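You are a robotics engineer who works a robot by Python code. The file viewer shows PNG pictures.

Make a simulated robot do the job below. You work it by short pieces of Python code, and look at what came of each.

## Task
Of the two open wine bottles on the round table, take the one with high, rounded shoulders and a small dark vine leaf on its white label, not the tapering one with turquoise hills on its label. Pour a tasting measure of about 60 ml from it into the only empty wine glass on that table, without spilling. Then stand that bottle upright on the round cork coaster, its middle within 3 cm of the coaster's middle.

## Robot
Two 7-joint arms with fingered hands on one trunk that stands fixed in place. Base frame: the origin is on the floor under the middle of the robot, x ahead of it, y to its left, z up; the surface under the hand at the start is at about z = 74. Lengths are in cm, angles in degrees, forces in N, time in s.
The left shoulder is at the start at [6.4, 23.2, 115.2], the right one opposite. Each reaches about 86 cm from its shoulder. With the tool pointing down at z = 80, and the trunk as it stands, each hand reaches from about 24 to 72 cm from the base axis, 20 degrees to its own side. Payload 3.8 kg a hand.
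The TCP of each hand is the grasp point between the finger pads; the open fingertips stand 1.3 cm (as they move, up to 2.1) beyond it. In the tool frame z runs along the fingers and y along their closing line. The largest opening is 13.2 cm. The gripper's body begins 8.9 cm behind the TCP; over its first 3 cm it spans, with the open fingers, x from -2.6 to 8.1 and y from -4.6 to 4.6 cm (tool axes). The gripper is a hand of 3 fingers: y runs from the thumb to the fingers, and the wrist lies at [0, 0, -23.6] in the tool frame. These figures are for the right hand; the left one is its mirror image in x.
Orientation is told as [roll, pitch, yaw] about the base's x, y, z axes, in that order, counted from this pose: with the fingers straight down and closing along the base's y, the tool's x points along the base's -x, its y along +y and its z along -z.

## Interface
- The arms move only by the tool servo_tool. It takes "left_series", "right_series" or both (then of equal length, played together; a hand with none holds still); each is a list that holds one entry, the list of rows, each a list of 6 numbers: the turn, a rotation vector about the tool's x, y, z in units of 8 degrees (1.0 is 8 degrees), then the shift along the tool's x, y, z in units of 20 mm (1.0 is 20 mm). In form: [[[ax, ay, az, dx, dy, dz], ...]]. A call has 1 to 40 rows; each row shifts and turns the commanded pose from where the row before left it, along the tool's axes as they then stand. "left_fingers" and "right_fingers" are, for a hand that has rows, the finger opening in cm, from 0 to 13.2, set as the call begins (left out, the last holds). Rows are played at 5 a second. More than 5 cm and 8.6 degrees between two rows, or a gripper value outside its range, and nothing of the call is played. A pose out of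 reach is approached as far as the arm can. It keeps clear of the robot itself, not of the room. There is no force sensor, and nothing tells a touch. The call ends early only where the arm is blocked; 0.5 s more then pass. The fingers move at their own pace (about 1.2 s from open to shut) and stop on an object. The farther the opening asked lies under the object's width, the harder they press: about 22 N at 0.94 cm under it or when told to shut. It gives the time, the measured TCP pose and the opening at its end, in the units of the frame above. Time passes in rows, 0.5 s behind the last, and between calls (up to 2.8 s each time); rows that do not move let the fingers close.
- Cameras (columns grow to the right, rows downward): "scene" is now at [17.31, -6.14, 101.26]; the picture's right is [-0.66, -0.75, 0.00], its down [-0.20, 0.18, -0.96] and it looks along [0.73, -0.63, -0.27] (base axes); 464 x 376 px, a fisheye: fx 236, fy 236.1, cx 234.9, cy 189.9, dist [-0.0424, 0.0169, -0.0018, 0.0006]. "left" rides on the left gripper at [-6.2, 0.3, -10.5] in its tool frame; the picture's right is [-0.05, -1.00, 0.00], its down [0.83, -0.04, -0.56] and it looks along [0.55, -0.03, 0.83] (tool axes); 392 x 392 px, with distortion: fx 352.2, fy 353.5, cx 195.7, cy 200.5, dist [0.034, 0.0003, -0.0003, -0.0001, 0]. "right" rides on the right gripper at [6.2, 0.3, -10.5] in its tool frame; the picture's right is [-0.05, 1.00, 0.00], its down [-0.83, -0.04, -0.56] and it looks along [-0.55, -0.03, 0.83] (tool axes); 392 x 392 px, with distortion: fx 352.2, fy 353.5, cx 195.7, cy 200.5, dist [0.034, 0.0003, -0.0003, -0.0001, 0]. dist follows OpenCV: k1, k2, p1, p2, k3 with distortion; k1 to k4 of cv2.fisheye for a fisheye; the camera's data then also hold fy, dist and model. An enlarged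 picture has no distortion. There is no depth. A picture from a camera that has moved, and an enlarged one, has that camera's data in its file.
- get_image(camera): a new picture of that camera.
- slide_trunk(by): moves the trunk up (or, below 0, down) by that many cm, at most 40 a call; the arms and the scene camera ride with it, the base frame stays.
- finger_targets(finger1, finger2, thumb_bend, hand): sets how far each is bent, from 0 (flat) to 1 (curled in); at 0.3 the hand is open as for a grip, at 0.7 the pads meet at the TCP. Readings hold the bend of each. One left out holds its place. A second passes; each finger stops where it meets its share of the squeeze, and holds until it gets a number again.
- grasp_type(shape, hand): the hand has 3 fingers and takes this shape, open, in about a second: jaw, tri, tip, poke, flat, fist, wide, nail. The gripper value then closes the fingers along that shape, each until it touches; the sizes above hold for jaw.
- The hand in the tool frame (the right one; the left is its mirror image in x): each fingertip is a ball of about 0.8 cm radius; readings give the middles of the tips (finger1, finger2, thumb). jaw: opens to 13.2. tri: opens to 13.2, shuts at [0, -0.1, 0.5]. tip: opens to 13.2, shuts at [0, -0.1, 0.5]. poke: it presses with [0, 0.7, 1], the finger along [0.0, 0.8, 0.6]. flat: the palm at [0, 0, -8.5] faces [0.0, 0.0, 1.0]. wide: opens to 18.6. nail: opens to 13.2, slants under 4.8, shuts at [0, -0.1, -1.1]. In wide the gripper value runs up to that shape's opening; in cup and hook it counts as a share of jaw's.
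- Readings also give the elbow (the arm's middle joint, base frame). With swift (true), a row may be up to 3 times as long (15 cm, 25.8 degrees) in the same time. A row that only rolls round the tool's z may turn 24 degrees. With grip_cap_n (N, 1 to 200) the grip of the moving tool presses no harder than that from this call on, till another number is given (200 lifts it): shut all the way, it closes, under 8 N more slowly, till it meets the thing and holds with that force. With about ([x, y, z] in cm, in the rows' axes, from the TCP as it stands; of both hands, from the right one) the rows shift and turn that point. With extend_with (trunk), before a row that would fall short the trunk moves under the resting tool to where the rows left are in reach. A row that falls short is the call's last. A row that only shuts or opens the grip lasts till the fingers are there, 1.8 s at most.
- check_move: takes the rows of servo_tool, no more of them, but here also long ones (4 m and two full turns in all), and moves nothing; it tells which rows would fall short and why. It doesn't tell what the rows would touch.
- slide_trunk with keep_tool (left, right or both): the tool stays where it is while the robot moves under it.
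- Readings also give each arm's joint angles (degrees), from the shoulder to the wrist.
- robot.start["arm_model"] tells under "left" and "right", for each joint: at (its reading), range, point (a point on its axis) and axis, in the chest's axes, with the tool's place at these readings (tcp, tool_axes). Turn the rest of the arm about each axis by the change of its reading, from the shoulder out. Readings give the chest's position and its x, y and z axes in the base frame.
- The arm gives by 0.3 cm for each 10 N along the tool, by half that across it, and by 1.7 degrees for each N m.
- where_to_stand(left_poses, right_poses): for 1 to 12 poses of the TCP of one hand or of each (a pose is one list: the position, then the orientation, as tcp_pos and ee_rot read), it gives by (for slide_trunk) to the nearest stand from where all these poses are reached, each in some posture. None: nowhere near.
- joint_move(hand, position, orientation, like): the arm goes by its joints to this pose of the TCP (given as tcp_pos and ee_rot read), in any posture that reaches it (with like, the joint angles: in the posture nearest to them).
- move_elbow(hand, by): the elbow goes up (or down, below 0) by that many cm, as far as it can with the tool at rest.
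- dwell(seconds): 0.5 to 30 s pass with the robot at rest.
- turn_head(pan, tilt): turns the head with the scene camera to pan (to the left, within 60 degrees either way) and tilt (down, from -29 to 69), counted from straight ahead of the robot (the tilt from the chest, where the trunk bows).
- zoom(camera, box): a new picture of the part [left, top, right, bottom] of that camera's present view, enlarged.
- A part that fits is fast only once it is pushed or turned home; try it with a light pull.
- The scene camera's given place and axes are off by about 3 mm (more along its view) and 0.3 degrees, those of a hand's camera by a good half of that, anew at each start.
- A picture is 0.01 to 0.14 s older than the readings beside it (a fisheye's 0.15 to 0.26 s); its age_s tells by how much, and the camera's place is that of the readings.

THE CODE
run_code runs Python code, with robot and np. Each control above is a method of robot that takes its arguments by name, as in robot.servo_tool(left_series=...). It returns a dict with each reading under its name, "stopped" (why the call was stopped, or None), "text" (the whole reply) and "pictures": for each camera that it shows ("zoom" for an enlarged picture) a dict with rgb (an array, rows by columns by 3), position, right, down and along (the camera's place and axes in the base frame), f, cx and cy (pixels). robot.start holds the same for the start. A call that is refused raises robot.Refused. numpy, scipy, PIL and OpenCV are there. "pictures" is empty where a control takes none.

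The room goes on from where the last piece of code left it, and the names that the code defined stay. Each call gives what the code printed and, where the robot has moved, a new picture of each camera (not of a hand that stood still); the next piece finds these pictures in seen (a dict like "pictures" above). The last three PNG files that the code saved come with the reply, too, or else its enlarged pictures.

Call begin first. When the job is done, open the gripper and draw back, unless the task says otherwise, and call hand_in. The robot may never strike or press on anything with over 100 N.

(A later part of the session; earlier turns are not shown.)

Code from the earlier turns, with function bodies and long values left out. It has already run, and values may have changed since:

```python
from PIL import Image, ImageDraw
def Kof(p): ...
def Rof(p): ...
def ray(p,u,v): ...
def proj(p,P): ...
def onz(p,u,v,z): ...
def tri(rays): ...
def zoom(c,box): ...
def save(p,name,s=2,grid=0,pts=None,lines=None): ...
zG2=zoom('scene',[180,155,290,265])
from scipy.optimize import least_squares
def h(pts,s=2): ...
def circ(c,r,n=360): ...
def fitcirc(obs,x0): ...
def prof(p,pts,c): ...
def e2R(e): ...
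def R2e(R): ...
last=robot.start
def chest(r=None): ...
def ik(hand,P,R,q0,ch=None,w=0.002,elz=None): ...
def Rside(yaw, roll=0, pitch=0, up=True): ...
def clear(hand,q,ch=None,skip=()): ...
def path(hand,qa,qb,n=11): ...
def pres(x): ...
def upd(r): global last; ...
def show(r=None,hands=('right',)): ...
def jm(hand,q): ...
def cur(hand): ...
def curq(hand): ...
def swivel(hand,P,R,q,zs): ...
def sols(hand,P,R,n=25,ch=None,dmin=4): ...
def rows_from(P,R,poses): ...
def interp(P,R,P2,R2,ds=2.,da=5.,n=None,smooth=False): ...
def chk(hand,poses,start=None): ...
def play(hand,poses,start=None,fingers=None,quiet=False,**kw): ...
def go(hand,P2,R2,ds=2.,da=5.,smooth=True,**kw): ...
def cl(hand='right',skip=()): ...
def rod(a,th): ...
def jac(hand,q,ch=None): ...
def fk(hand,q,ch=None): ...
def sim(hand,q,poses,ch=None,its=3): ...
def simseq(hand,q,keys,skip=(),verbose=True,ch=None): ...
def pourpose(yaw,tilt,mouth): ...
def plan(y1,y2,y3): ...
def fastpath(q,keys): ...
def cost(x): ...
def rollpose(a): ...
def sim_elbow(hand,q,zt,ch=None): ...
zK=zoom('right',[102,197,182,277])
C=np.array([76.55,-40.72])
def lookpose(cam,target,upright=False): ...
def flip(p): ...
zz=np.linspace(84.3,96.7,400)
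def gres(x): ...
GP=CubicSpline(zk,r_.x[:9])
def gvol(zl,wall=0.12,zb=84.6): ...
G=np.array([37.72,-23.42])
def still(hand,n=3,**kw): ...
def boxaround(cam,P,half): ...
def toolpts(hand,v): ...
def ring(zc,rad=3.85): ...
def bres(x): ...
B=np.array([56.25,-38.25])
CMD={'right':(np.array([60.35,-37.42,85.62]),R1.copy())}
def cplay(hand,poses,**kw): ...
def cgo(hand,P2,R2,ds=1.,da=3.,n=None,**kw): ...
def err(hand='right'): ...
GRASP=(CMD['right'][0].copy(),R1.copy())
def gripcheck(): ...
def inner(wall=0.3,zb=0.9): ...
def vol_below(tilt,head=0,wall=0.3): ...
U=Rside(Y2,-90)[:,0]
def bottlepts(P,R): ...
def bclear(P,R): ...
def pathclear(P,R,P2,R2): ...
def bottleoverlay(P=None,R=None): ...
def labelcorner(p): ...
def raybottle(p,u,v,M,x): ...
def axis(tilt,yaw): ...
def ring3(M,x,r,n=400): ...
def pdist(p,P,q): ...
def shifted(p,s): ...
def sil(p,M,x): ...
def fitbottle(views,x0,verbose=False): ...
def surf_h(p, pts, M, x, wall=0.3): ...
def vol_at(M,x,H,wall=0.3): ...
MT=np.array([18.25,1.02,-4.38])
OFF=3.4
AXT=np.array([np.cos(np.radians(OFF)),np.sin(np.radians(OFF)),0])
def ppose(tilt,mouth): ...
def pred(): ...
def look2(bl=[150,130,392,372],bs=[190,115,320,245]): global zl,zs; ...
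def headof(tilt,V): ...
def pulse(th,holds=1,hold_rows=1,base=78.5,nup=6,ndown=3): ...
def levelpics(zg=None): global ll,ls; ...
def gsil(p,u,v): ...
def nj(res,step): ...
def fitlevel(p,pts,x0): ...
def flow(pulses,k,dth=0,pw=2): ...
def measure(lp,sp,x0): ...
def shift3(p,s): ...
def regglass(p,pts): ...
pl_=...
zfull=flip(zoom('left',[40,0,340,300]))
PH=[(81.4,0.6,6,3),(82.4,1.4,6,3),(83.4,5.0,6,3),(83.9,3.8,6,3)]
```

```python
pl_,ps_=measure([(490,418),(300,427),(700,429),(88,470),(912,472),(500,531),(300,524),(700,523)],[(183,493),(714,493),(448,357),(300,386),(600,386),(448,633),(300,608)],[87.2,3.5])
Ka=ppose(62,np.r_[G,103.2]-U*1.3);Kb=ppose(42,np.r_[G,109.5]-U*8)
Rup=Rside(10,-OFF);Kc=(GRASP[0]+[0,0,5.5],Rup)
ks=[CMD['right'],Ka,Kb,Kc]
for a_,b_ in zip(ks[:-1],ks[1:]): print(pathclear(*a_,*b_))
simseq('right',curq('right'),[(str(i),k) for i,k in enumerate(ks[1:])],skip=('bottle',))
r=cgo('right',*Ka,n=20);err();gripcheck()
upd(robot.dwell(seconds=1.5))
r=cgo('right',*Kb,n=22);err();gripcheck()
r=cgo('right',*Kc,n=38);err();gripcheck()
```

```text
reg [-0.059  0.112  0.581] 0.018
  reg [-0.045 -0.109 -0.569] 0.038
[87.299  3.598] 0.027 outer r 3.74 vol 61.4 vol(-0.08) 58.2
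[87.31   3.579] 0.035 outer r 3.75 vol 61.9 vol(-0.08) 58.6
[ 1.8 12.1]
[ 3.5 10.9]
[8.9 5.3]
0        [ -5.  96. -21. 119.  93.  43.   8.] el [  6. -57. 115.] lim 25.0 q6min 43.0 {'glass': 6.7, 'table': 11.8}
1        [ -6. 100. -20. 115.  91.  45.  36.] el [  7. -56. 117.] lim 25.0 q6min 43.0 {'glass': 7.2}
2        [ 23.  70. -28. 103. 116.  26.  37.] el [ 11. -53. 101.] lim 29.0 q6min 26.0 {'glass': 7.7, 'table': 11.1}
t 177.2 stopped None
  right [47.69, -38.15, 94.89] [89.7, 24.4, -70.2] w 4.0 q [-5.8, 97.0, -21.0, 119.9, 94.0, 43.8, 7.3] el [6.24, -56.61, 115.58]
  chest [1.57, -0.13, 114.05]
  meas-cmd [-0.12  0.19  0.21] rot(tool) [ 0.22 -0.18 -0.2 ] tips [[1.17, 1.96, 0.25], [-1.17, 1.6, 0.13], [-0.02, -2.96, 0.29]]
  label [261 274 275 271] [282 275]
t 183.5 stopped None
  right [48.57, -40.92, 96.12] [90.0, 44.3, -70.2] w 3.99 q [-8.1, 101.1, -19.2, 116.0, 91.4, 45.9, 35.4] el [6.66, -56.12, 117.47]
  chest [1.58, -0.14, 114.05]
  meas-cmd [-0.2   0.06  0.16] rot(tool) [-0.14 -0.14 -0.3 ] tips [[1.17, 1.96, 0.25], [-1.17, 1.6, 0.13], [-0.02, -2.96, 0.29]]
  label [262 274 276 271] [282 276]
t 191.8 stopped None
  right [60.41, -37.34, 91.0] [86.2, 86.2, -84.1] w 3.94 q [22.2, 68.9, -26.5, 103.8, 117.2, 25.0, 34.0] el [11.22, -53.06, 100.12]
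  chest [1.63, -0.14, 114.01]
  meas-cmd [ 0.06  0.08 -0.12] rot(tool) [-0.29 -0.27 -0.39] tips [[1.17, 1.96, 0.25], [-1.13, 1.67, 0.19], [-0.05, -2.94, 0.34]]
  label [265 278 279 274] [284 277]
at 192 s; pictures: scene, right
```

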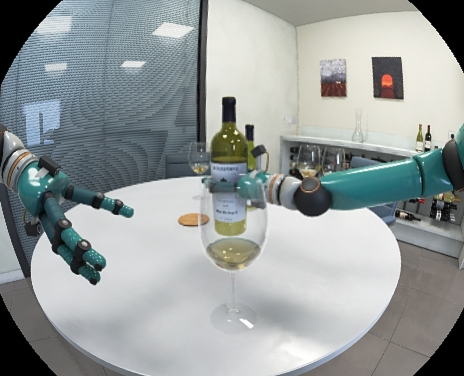

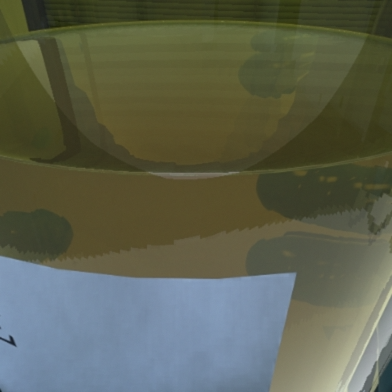

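```python
camL=np.array([62,0,90.])
Pv2,Rv2=lookpose(camL,np.array([65,-39,90.]));print(Pv2,R2e(Rv2))
P,R=cur('left')
simseq('left',curq('left'),[('a',(P+[4,3,1],R)),('view',(Pv2,Rv2))])
print(chk('left',interp(P,R,Pv2,Rv2,2,5)))
r=go('left',P+[4,3,1],R,1.5,4);r=go('left',Pv2,Rv2,2,4);print(cl('left'))
upd(robot.dwell(seconds=2))
M,x=pred();print(M,x)
zl=flip(zoom('left',boxaround('left',M-x*15,150)));save(zl,'a.png',2.5,50,pts=sil(zl,M,x+[1e-3,0,0]))
zs=zoom('scene',boxaround('scene',M-x*15,75));save(zs,'b.png',2,50,pts=sil(zs,M,x+[1e-3,0,0]))
```

```text
[ 62.945 -12.218  89.277] [-4.42  56.133 89.146]
a        [ 96.  36. -81.  63. -32.  69.  -4.] el [ 38.  30. 111.] lim 46.0 q6min 62.0 {'glass': 11.4}
view     [ 97.  27. -84.  49. -32.  44.  13.] el [ 38.  25. 110.] lim 47.0 q6min 44.0 {}
every row is in reach
left fingertips at the last pose, as now bent (base frame): [[55.6, -12.4, 87.7], [55.6, -13.7, 89.7], [70.5, -12.2, 89.4]]
t 193.8 stopped None
  left [49.67, -6.77, 91.37] [-4.6, 56.2, 54.4] w 13.19 q [96.3, 36.0, -81.5, 63.4, -32.0, 68.5, -4.1] el [37.75, 29.87, 111.14]
  chest [1.8, -0.13, 113.96]
t 197.1 stopped None
  left [63.2, -12.28, 89.29] [-4.2, 56.0, 89.1] w 13.19 q [97.6, 26.6, -84.1, 48.5, -32.4, 43.8, 12.7] el [38.06, 24.42, 109.81]
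  chest [1.83, -0.14, 113.91]
{'glass': 14.3, 'bottle': 19.2, 'b2': 43.4, 'g3': 64.7, 'g4': 64.0, 'table': 12.3}
[ 56.025 -38.117 109.398] [ 0. -0.  1.]
at 199 s; pictures: scene, left, a.png, b.png
```

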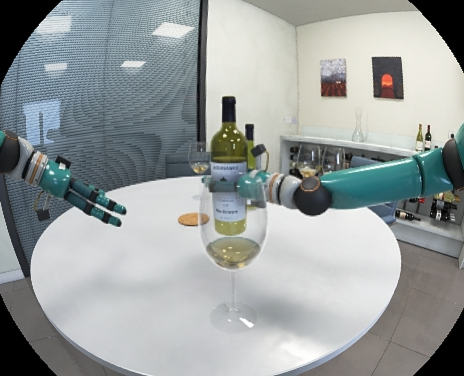

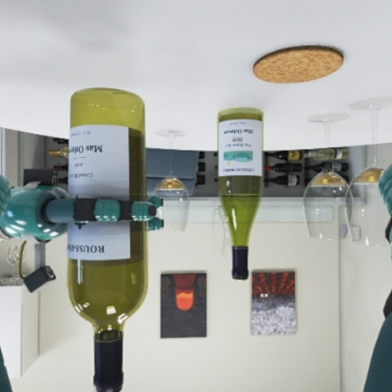

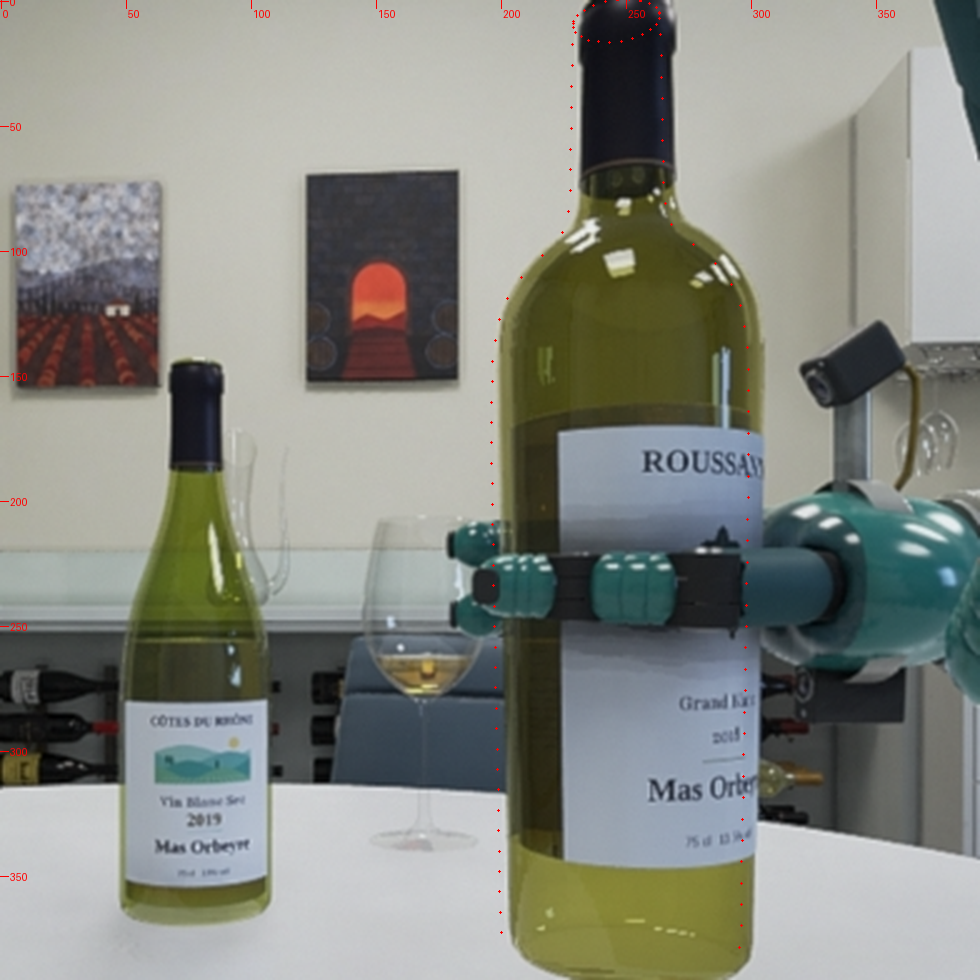

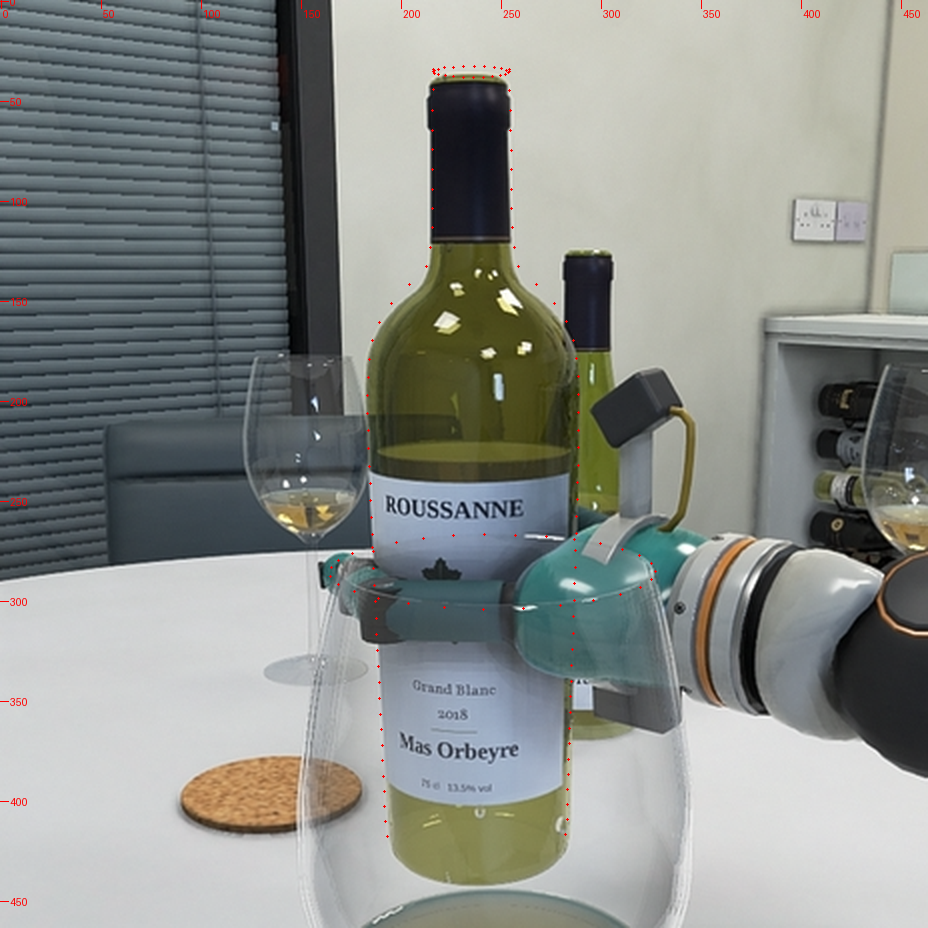

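```python
zn=zoom('scene',boxaround('scene',M-x*13,36));
def crop(p,box,s,name):
    im=Image.fromarray(p['rgb']).crop(box);im=im.resize((im.width*s,im.height*s),Image.BICUBIC);d=ImageDraw.Draw(im)
    for y in range(box[1],box[3],10): d.line([(0,(y-box[1]+.5)*s),(10,(y-box[1]+.5)*s)],fill=(255,0,0));d.text((12,(y-box[1]+.5)*s-5),str(y),fill=(255,0,0))
    im.save(name)
crop(zG2,(120,30,300,130),5,'a.png');crop(zn,(110,180,350,290),4,'b.png')
print(zG2['f'],zn['f'])
print(zG2['rgb'][40:115,195:215].mean(1).round(0).astype(int).tolist())
print(zn['rgb'][190:270,225:245].mean(1).round(0).astype(int).tolist())
```

```text
936.4 1452.6
[[80, 79, 62], [71, 70, 52], [63, 62, 44], [67, 68, 45], [75, 77, 49], [76, 78, 45], [95, 98, 58], [100, 101, 58], [100, 100, 55], [100, 99, 55], [99, 99, 54], [99, 98, 54], [98, 98, 54], [99, 98, 54], [98, 97, 53], [98, 97, 53], [97, 95, 52], [97, 94, 52], [96, 94, 52], [96, 93, 51], [95, 92, 50], [95, 92, 50], [94, 91, 49], [93, 90, 50], [93, 90, 50], [93, 90, 50], [93, 90, 52], [90, 86, 54], [76, 72, 48], [69, 66, 47], [67, 64, 48], [65, 63, 48], [74, 72, 59], [83, 82, 71], [77, 76, 66], [77, 76, 66], [78, 77, 66], [77, 77, 67], [78, 77, 67], [79, 78, 68], [80, 80, 69], [81, 80, 70], [81, 81, 70], [81, 81, 71], [82, 81, 71], [82, 81, 72], [81, 81, 71], [82, 81, 71], [82, 81, 71], [82, 80, 69], [88, 84, 71], [95, 89, 73], [95, 89, 72], [96, 89, 71], [96, 89, 71], [96, 89, 71], [96, 89, 71], [96, 89, 71], [96, 88, 71], [96, 89, 71], [95, 89, 71], [95, 88, 70], [95, 88, 70], [95, 88, 71], [95, 88, 71], [95, 88, 71], [95, 89, 73], [81, 78, 67], [127, 130, 131], [178, 188, 200], [172, 186, 204], [168, 183, 202], [169, 184, 203], [168, 183, 202], [169, 184, 202]]
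[[78, 80, 45], [78, 80, 44], [78, 80, 44], [78, 80, 44], [78, 79, 44], [78, 79, 44], [78, 79, 44], [77, 79, 44], [77, 79, 43], [77, 79, 43], [77, 78, 43], [77, 79, 43], [77, 78, 42], [76, 78, 42], [76, 78, 42], [76, 78, 41], [77, 78, 41], [76, 77, 41], [76, 77, 40], [76, 77, 41], [75, 76, 40], [75, 77, 40], [75, 76, 39], [75, 76, 39], [75, 76, 39], [75, 75, 38], [75, 76, 38], [74, 75, 38], [74, 75, 38], [74, 75, 38], [74, 75, 38], [74, 75, 37], [74, 75, 38], [74, 75, 37], [74, 75, 37], [74, 75, 37], [74, 75, 36], [74, 75, 37], [74, 75, 37], [74, 75, 37], [74, 75, 37], [74, 75, 37], [74, 75, 36], [74, 74, 36], [74, 75, 37], [73, 74, 36], [73, 74, 36], [72, 74, 36], [73, 74, 36], [73, 74, 36], [72, 74, 36], [72, 73, 36], [72, 74, 36], [72, 73, 36], [72, 73, 36], [72, 72, 35], [73, 74, 36], [77, 79, 40], [69, 72, 33], [72, 75, 34], [92, 94, 47], [102, 103, 52], [104, 104, 51], [103, 103, 50], [102, 103, 49], [102, 102, 50], [102, 102, 49], [102, 102, 50], [102, 102, 49], [101, 101, 49], [102, 101, 49], [101, 101, 49], [101, 101, 49], [101, 101, 48], [101, 100, 48], [101, 100, 48], [101, 100, 48], [100, 99, 48], [100, 99, 48], [100, 99, 48]]
at 199 s; pictures: a.png, b.png
```

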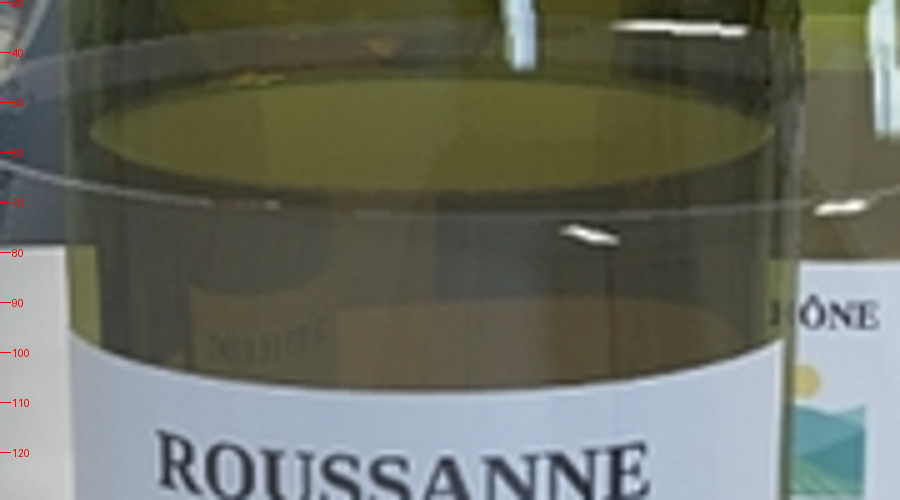

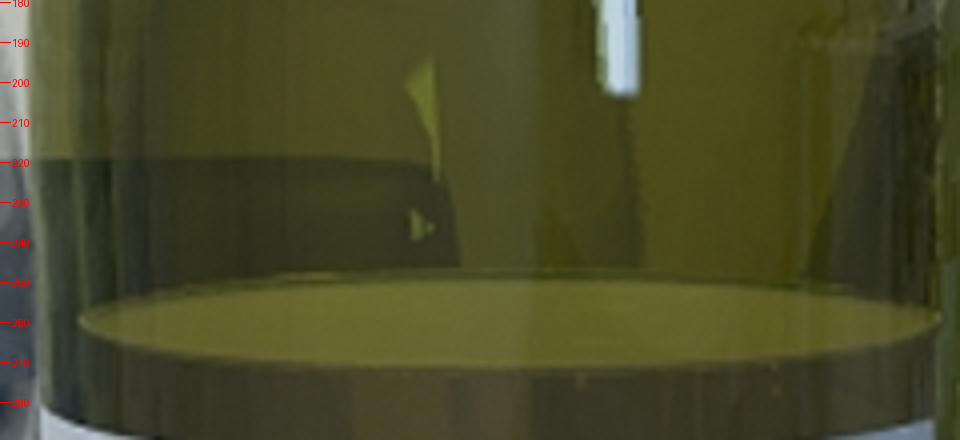

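```python
def frontz(p,u,v,c,rad):
    o,d=ray(p,u,v);w=o[:2]-c;A=d[:2]@d[:2];b=w@d[:2];t=(-b-np.sqrt(b*b-A*(w@w-rad*rad)))/A;return (o+t*d)[2]
col=zn['rgb'][262:305,228:248].mean(1);print([(262+i,int(c[1]),int(c[2])) for i,c in enumerate(col)])
g=col[:,1];v1=262+np.argmin(np.diff(g[:16]))+0.5;v2=262+np.argmax(np.diff(col[:,2]))+0.5;print(v1,v2)
cn=np.array([55.9,-38.0])
for ri_ in (3.65,3.72):
    d0=frontz(zG2,205,67.5,B,ri_)-frontz(zG2,205,108,B,4.02);d1=frontz(zn,238,v1,cn,ri_)-frontz(zn,238,v2,cn,4.02)
    print(d0,d1,(d0-d1)*np.pi*ri_**2)
print(prof(zG2,[(138,55.5),(275,55)],B),prof(zn,[(129.5,259.5),(345,259)],cn))
```

```text
[(262, 99, 46), (263, 99, 46), (264, 99, 46), (265, 99, 46), (266, 98, 46), (267, 98, 46), (268, 98, 46), (269, 97, 46), (270, 101, 52), (271, 91, 49), (272, 75, 43), (273, 69, 43), (274, 66, 43), (275, 65, 43), (276, 65, 43), (277, 65, 43), (278, 64, 43), (279, 64, 43), (280, 64, 42), (281, 64, 43), (282, 64, 42), (283, 64, 42), (284, 64, 43), (285, 64, 42), (286, 64, 42), (287, 64, 42), (288, 64, 42), (289, 64, 42), (290, 64, 41), (291, 64, 41), (292, 63, 42), (293, 60, 40), (294, 62, 49), (295, 92, 92), (296, 160, 174), (297, 184, 206), (298, 171, 196), (299, 170, 196), (300, 170, 195), (301, 170, 195), (302, 170, 195), (303, 170, 195), (304, 170, 195)]
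271.5 295.5
2.022685950647343 0.7090623028026073 54.98023092599342
2.036256676359443 0.7194701512252237 57.24678824111657
[[92.207 -3.691]
 [92.2    3.752]] [[95.917 -3.652]
 [95.912  3.717]]
at 199 s; pictures: none, as the robot has not moved
```

```python
zk2=flip(zoom('left',[245,15,355,125]));save(zk2,'a.png',2.5,50,pts=circ([*C,74.45],5,50))
zk3=zoom('scene',[170,195,220,245]);save(zk3,'b.png',2,50,pts=circ([*C,74.45],5,50))
# bottle in hand now: lean fix 0.4 deg, base point
Pc,Rc=CMD['right']
for yw in (-3,3,10):
    R3=Rside(yw,-OFF);base=MT-AXT*29.9
    print(yw);simseq('right',curq('right'),[('over',(np.r_[C,78]-R3@base,R3)),('down',(np.r_[C,74.3]-R3@base,R3)),('back',(np.r_[C,74.5]-R3@base-R3[:,2]*14,R3))],skip=('bottle',))
```

```text
-3
over     [ 59.  43. -32.  47.  93.  14.  51.] el [ 28. -40.  97.] lim 43.0 q6min 14.0 {'glass': 6.2, 'b2': 7.7, 'table': 9.6}
down     [ 63.  41. -43.  36.  79.  21.  73.] el [ 30. -38.  97.] lim 34.0 q6min 16.0 {'glass': 4.9, 'b2': 7.7, 'table': 5.9}
back     [ 31.  51. -24.  86. 120.  25.  19.] el [ 15. -47.  93.] lim 43.0 q6min 17.0 {'glass': 6.1, 'b2': 7.6, 'table': 5.9}
3
over     [ 63.  47. -45.  44.  73.  17.  82.] el [ 29. -41.  99.] lim 42.0 q6min 10.0 {'glass': 7.6, 'b2': 7.7, 'table': 9.6}
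down     [ 66.  43. -55.  31.  67.  25.  95.] el [ 31. -38.  99.] lim 29.0 q6min 20.0 {'glass': 5.5, 'b2': 7.7, 'table': 5.9}
back     [ 30.  53. -22.  82. 102.  17.  40.] el [ 15. -48.  94.] lim 39.0 q6min 15.0 {'glass': 7.2, 'b2': 7.5, 'table': 6.0}
10
over     [ 69.  50. -63.  37.  60.  25. 109.] el [ 30. -41. 102.] lim 35.0 q6min 9.0 {'glass': 7.8, 'b2': 7.8, 'table': 9.6}
down     [ 71.  40. -71.  17.  55.  35. 121.] el [ 32. -36. 100.] lim 15.0 q6min 28.0 {'glass': 3.2, 'b2': 7.9, 'table': 5.9}
back     [ 38.  65. -42.  76.  82.  25.  76.] el [ 17. -51. 100.] lim 32.0 q6min 25.0 {'glass': 7.6, 'b2': 6.8, 'table': 6.0}
at 199 s; pictures: a.png, b.png
```

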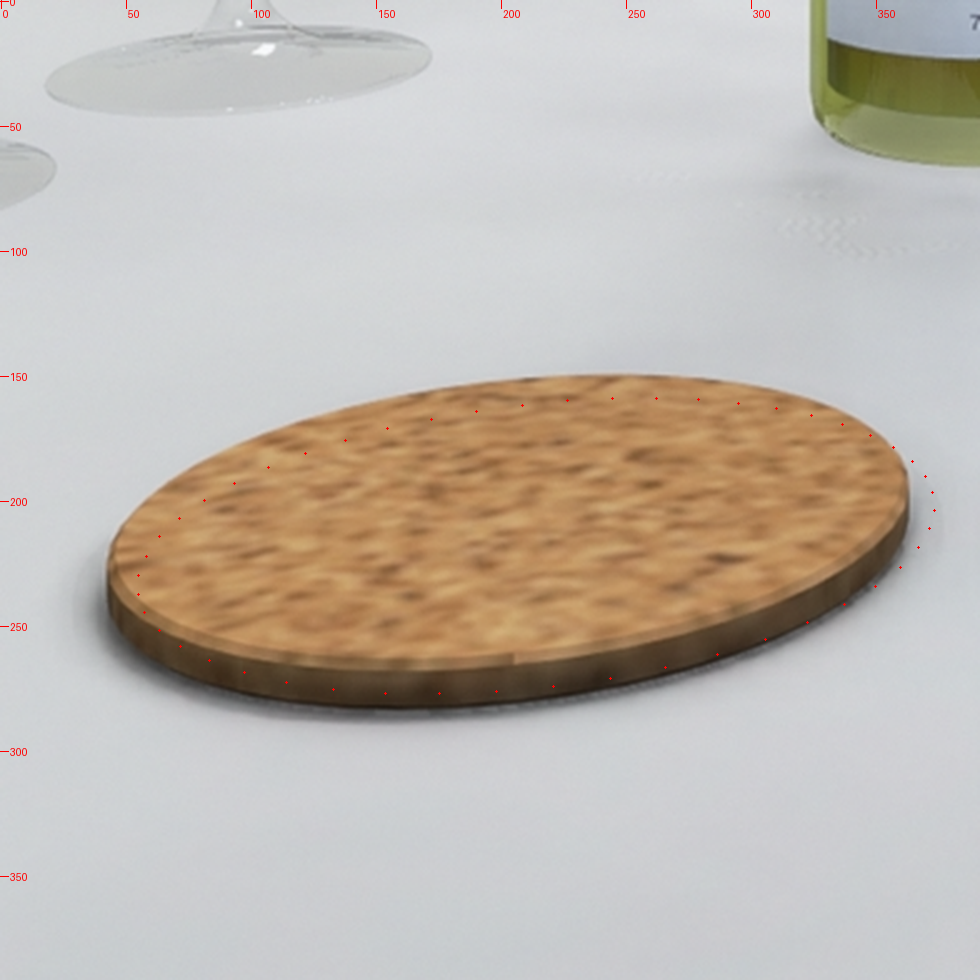

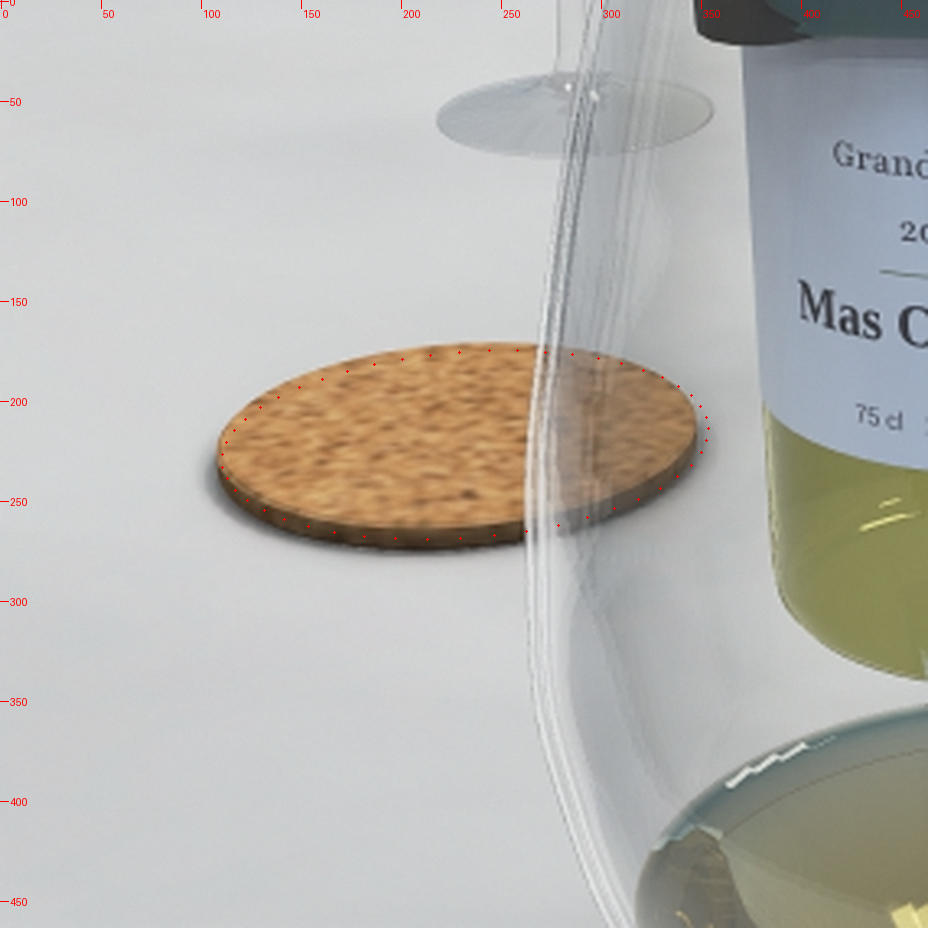

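```python
co=fitcirc([(zK,h([(84,425),(445,194),(694,350),(335,583),(200,262),(600,225),(590,498),(150,535)])),
 (zk2,h([(108,565),(620,374),(908,480),(390,671),(300,425),(820,405),(750,615),(190,645)],2.5)),
 (zk3,h([(217,450),(500,343),(697,420),(420,529),(300,378),(640,366),(280,508)]))],[77,-40.8,74.6,5]);print(co)
C=co[0][:2].copy()
R3=Rside(0,-OFF);base=MT-AXT*29.9
keys=[('over',(np.r_[C,78]-R3@base,R3)),('down',(np.r_[C,74.3]-R3@base,R3)),('back',(np.r_[C,74.5]-R3@base-R3[:,2]*14,R3))]
q=sim_elbow('right',curq('right'),106);print(q);simseq('right',q,keys,skip=('bottle',))
r=upd(robot.move_elbow(hand='right',by=6));show();err();gripcheck()
print(chk('right',interp(*CMD['right'],*keys[0][1],3,5)+[keys[1][1]],start=CMD['right']))
```

```text
(array([ 76.747, -40.709,  74.609,   4.995]), np.float64(0.11536195243292194))
[ 34.876  79.168 -48.264 104.491 116.222  37.264  45.95 ]
over     [ 65.  49. -53.  45.  94.  21.  68.] el [ 30. -41. 100.] lim 42.0 q6min 21.0 {'glass': 7.3, 'b2': 7.7, 'table': 9.6}
down     [ 67.  43. -61.  33.  83.  26.  84.] el [ 31. -38.  99.] lim 31.0 q6min 22.0 {'glass': 5.3, 'b2': 7.7, 'table': 5.9}
back     [ 39.  63. -44.  84. 116.  33.  40.] el [ 18. -50.  99.] lim 40.0 q6min 24.0 {'glass': 6.9, 'b2': 7.6, 'table': 5.9}
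t 200.4 stopped None
  right [60.39, -37.44, 90.81] [87.6, 86.2, -82.8] w 3.94 q [37.2, 80.0, -51.9, 104.4, 116.1, 38.9, 47.4] el [14.58, -54.02, 106.56]
  chest [1.79, -0.1, 114.12]
  meas-cmd [ 0.04 -0.02 -0.31] rot(tool) [-0.39 -0.18 -0.4 ] tips [[1.17, 1.96, 0.25], [-1.13, 1.67, 0.19], [-0.05, -2.94, 0.34]]
  label [267 279 280 275] [283 276]
every row is in reach
right fingertips at the last pose, as now bent (base frame): [[81.2, -42.8, 87.3], [81.2, -42.6, 84.9], [81.3, -38.0, 85.8]]
at 200 s; pictures: scene
```

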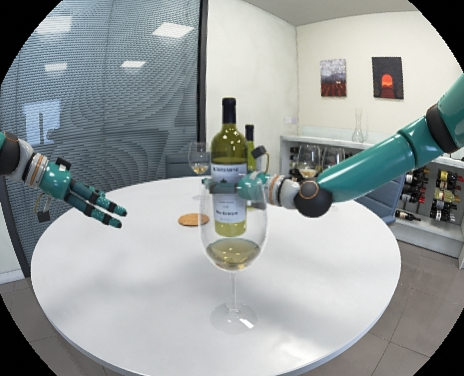

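```python
r=cgo('right',np.r_[C,77.6]-R3@base,R3,n=32);err();gripcheck();print(cl(skip=('bottle',)))
upd(robot.dwell(seconds=1.5))
def lookB():
    global zl,zs
    M,x=pred();ov=lambda p:np.vstack([sil(p,M,x+[1e-3,0,0])[:-30],circ([*C,74.6],5,40)])
    zl=flip(zoom('left',boxaround('left',M-x*17,160)));save(zl,'a.png',2.5,50,pts=ov(zl))
    zs=zoom('scene',boxaround('scene',M-x*17,65));save(zs,'b.png',2,50,pts=ov(zs))
    zz_=flip(zoom('left',boxaround('left',np.r_[C,77.5],55)));save(zz_,'c.png',2.5,50);return zz_
zb=lookB()
```

```text
t 207.6 stopped None
  right [81.09, -40.76, 89.22] [90.6, 86.0, -89.7] w 3.94 q [65.6, 48.1, -56.3, 43.3, 93.7, 22.1, 70.0] el [29.75, -40.79, 100.45]
  chest [1.79, -0.1, 114.37]
  meas-cmd [-0.04  0.01 -0.  ] rot(tool) [-0.3   0.02 -0.6 ] tips [[1.17, 1.96, 0.25], [-1.19, 1.65, 0.1], [-0.05, -2.94, 0.34]]
  label [269 281 282 277] [281 275]
{'glass': 7.1, 'b2': 7.6, 'g3': 33.1, 'g4': 30.7, 'table': 9.2}
at 209 s; pictures: scene, right, a.png, b.png, c.png
```

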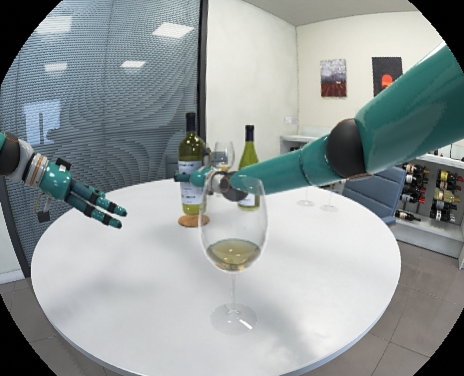

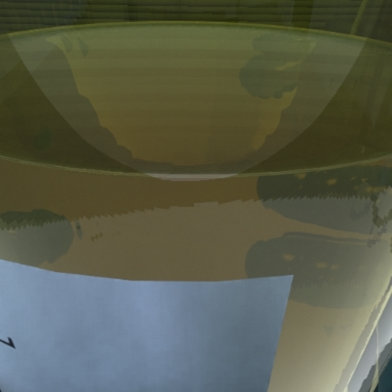

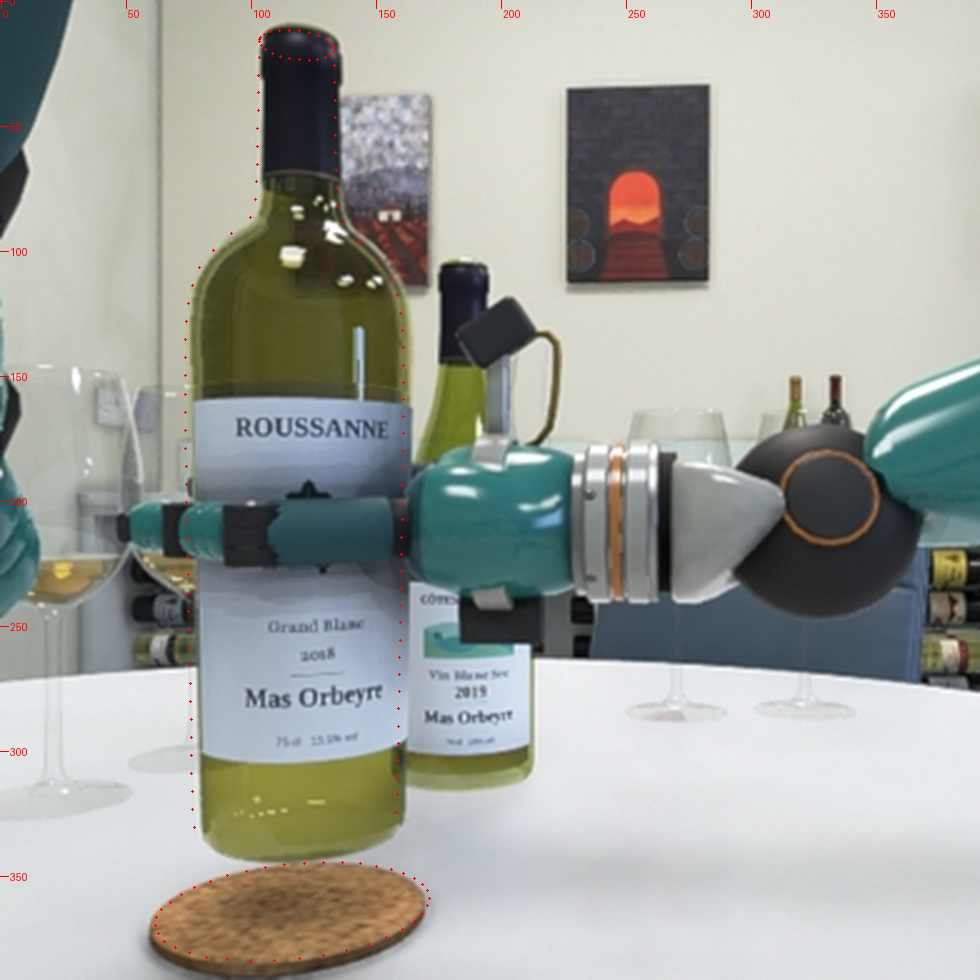

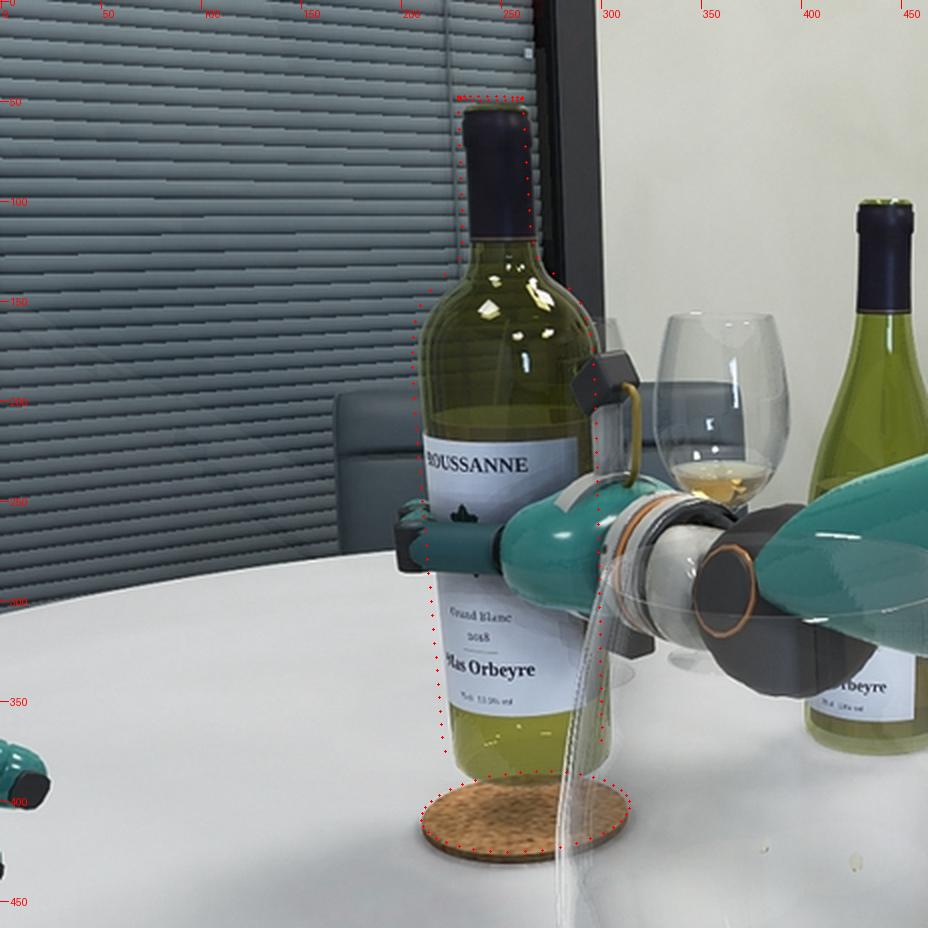

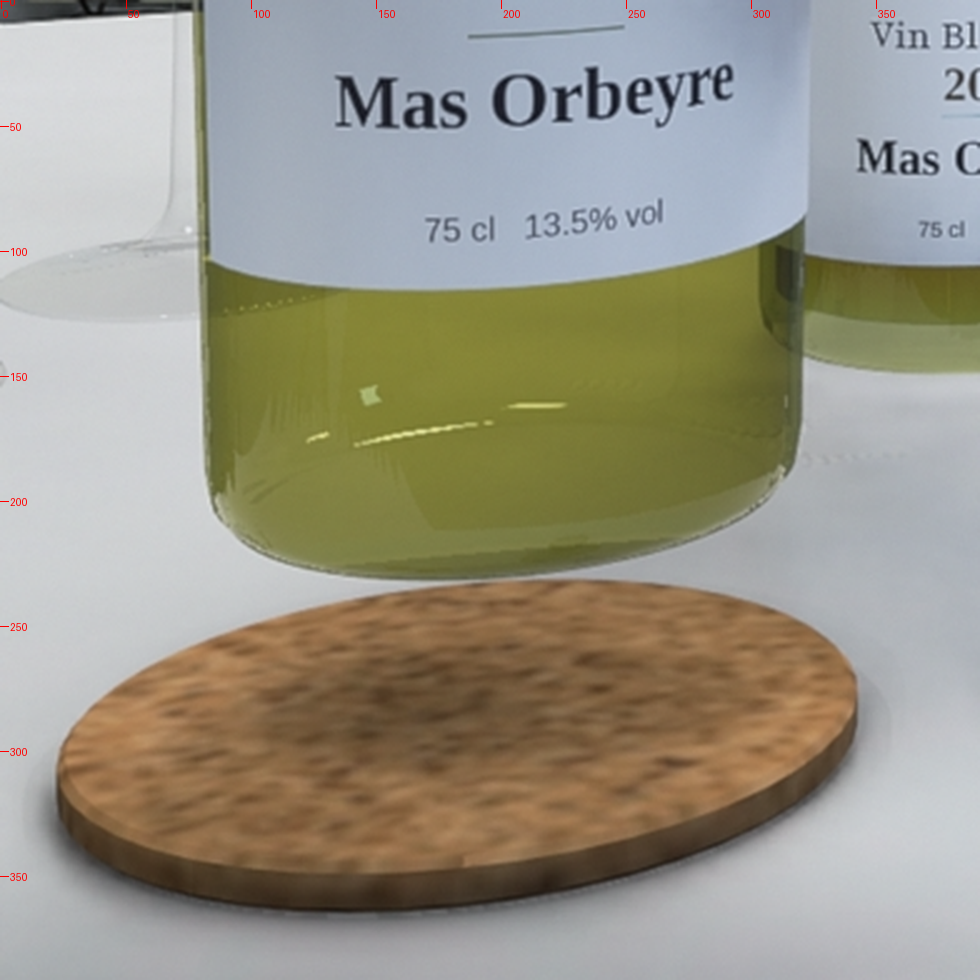

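```python
print(prof(zb,h([(203,400),(803,380),(57,790),(858,690)],2.5),C))
R4=Rside(0,-3.1);Ct=C+np.array([0.45,0.15])
def at(zb_): return np.r_[Ct,zb_]-R4@base,R4
r=cgo('right',*at(75.3),n=14);err();gripcheck();print(cl(skip=('bottle',)))
upd(robot.dwell(seconds=1))
zb=lookB()
```

```text
[[78.965 -3.501]
 [78.714  4.096]
 [74.29  -5.222]
 [74.545  4.825]]
t 212.6 stopped None
  right [81.47, -40.78, 86.89] [84.3, 86.4, -96.1] w 3.93 q [67.7, 43.6, -60.6, 33.3, 84.0, 24.5, 83.1] el [31.05, -38.5, 99.97]
  chest [1.78, -0.1, 114.38]
  meas-cmd [-0.11 -0.1  -0.03] rot(tool) [-0.39 -0.38 -0.48] tips [[1.17, 1.96, 0.25], [-1.17, 1.7, 0.24], [-0.05, -2.94, 0.34]]
  label [269 281 282 278] [281 275]
{'glass': 5.4, 'b2': 7.7, 'g3': 33.3, 'g4': 30.9, 'table': 7.1}
at 214 s; pictures: scene, right, a.png, b.png, c.png
```

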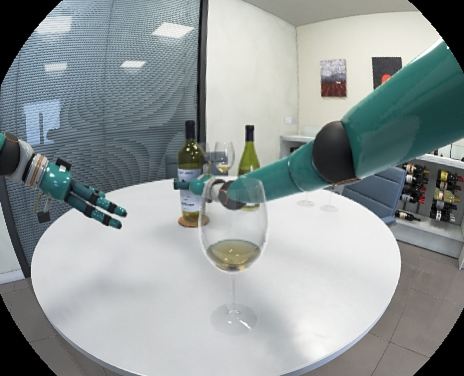

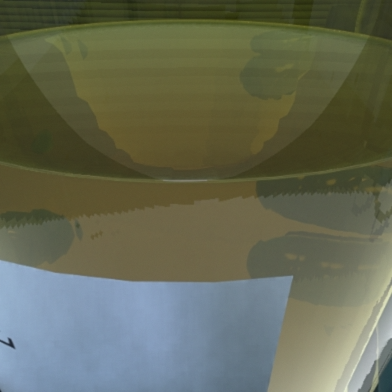

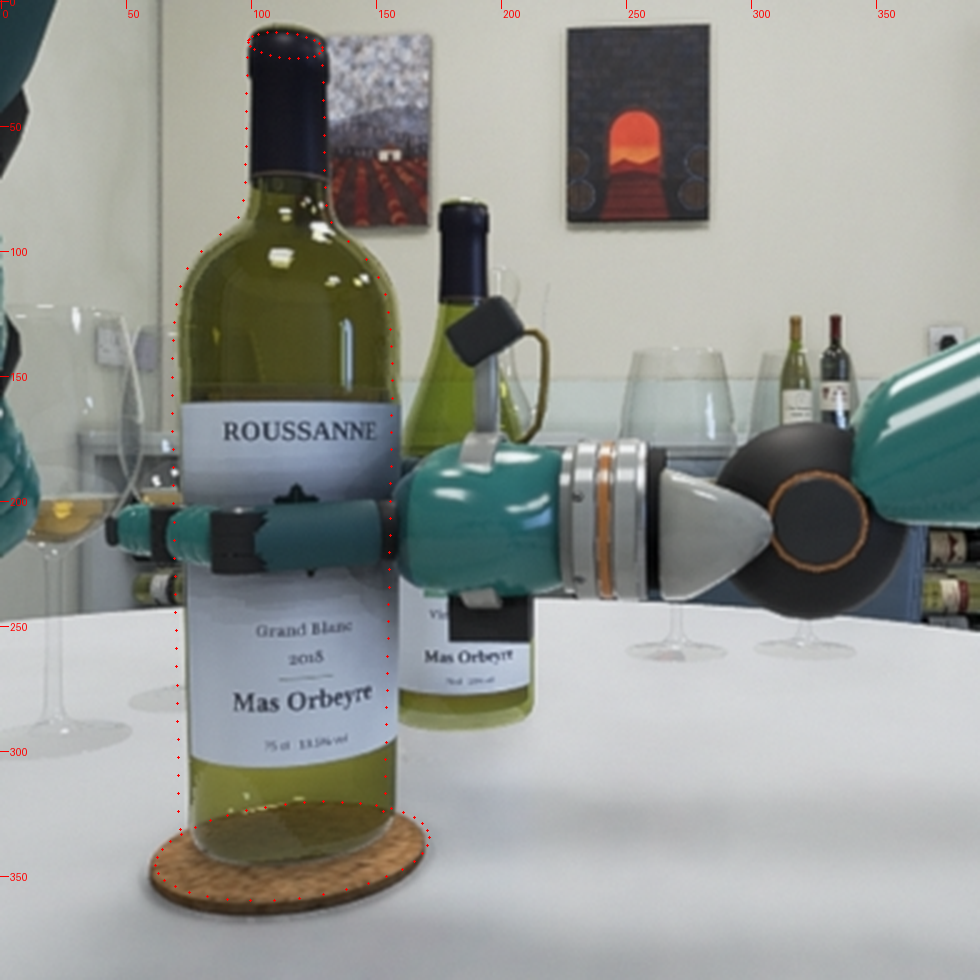

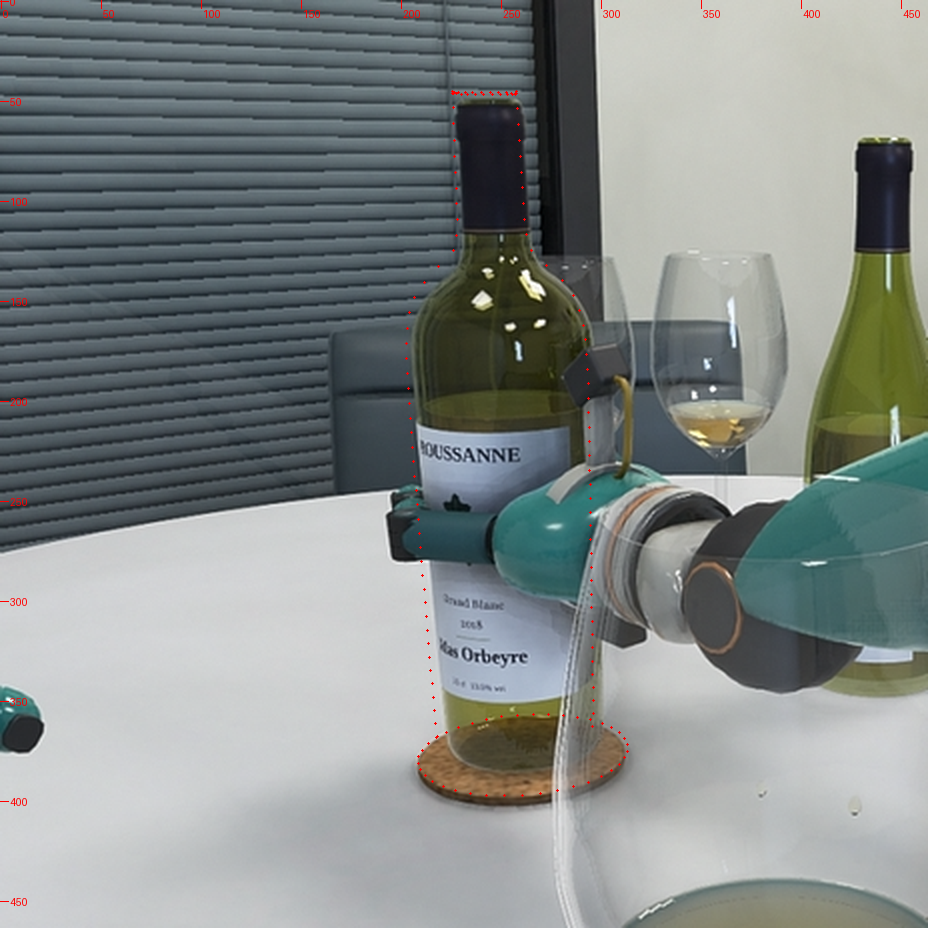

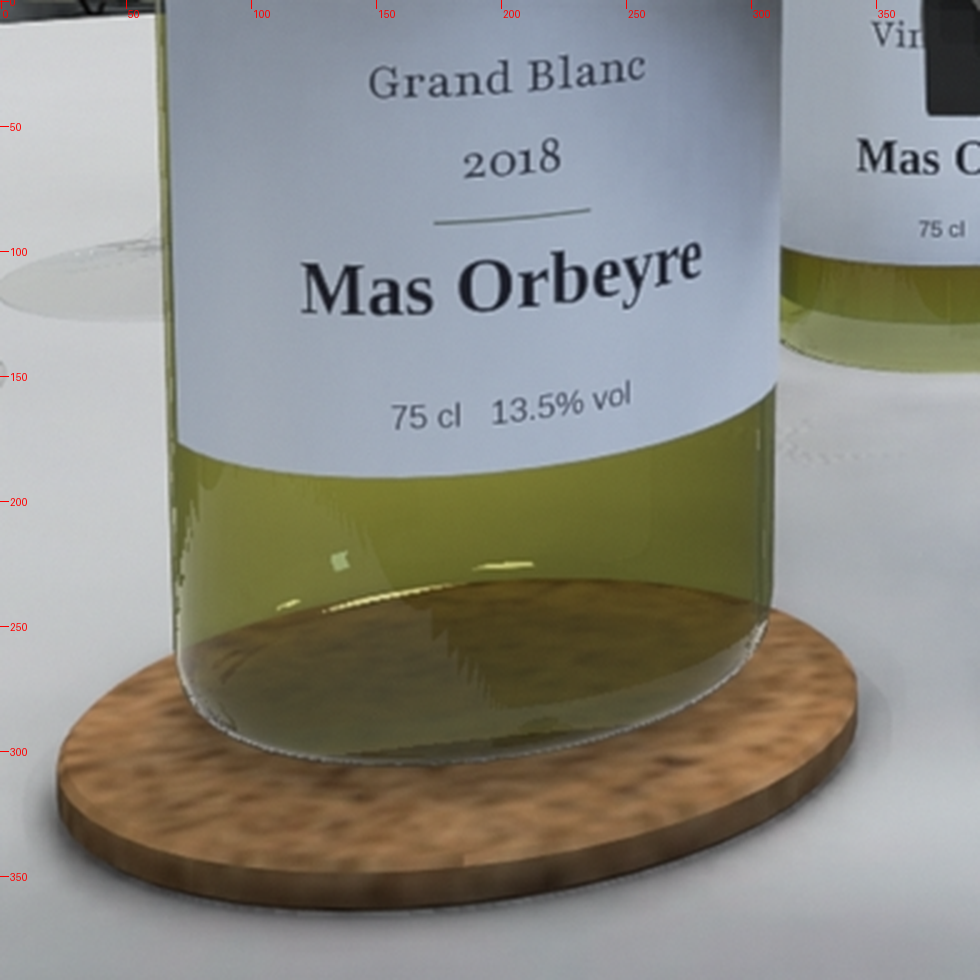

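```python
bx_=boxaround('left',np.r_[C,77.5],55)
def labelbottom():
    p=flip(zoom('left',bx_));c=p['rgb'][150:260,150:180,2].astype(float).mean(1);d=-np.diff(c);i=np.argmax(d);w=d[i-2:i+3].clip(0);return 150+(np.arange(i-2,i+3)*w).sum()/w.sum(),p
v0,_=labelbottom();print(v0)
for zt in np.arange(75.1,74.05,-0.2):
    cgo('right',*at(zt),n=3,quiet=True);still('right',2)
    v,p=labelbottom();print(round(zt,2),'moved px',round(v-v0,2),last['right_tcp_pos'],last['stopped']);gripcheck()
    dv=v-v0;v0=v
    if dv<2.5 and zt<75.0: break
save(p,'a.png',2.5,50)
```

```text
189.97272284461764
75.1 moved px 9.53 [81.44, -40.68, 86.68] None
  label [270 282 283 278] [281 275]
74.9 moved px 0.57 [81.42, -40.83, 86.45] None
  label [270 282 283 278] [281 274]
at 218 s; pictures: scene, right, a.png
```

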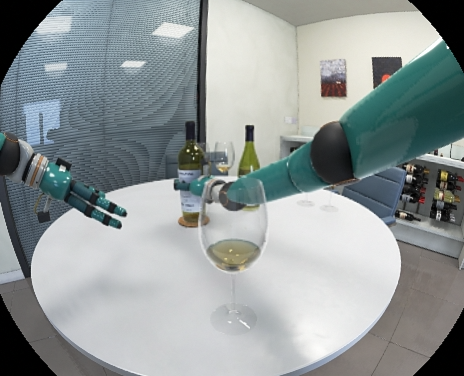

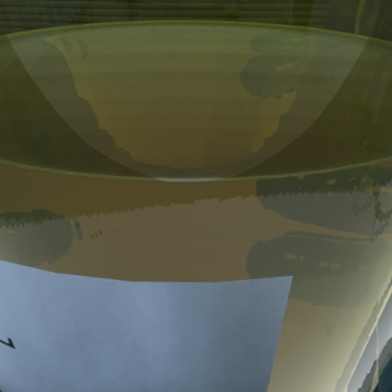

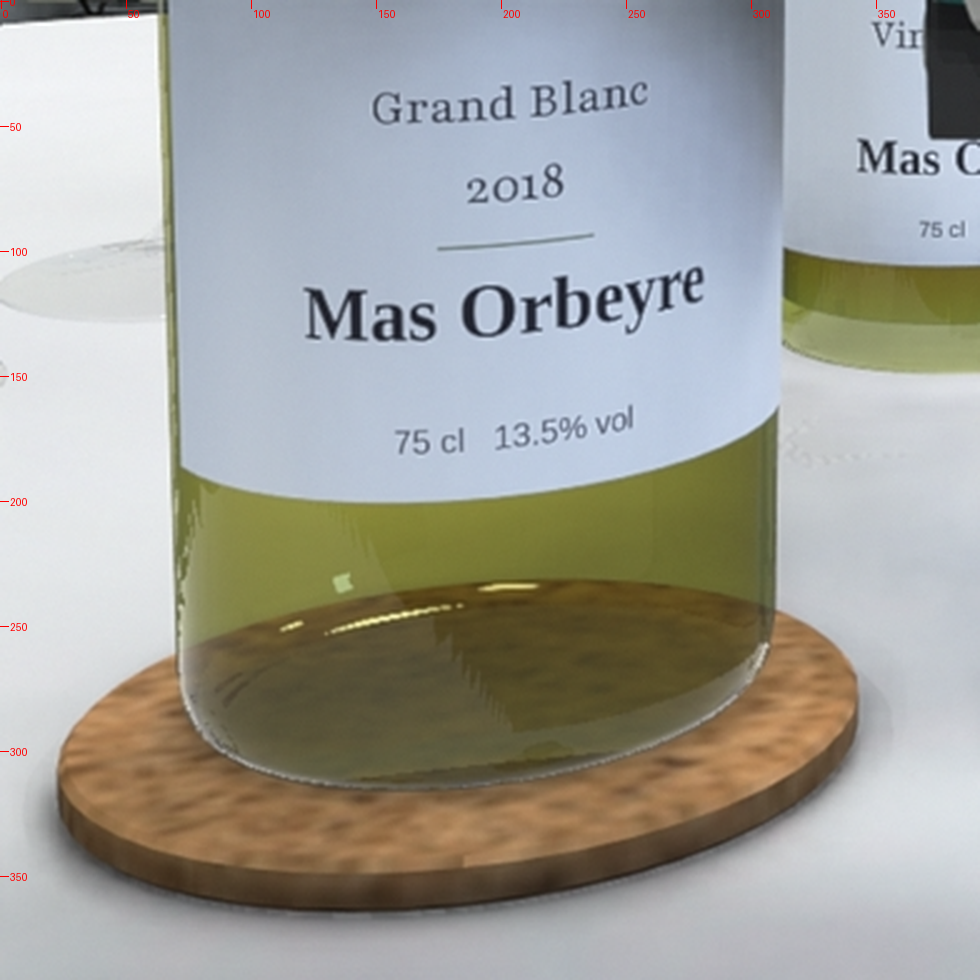

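```python
for zt in (74.72,74.54,74.36):
    cgo('right',*at(zt),n=3,quiet=True);still('right',2)
    v,p=labelbottom();print(round(zt,2),'moved px',round(v-v0,2),last['right_tcp_pos'],last['stopped']);g=gripcheck()
    dv=v-v0;v0=v
    if dv<1.5 and labelcorner(g)[0][1]<280: break
err();save(p,'a.png',2.5,50)
```

```text
74.72 moved px 2.79 [81.33, -40.9, 86.64] None
  label [273 285 286 282] [283 276]
74.54 moved px -2.78 [81.32, -40.83, 86.49] None
  label [280 293 294 289] [284 277]
74.36 moved px 1.32 [81.37, -40.8, 86.49] None
  label [275 287 288 283] [283 276]
  meas-cmd [-0.21 -0.12  0.51] rot(tool) [ 0.11 -0.53 -0.16] tips [[1.17, 1.96, 0.25], [-1.17, 1.7, 0.24], [-0.05, -2.94, 0.34]]
at 224 s; pictures: scene, right, a.png
```

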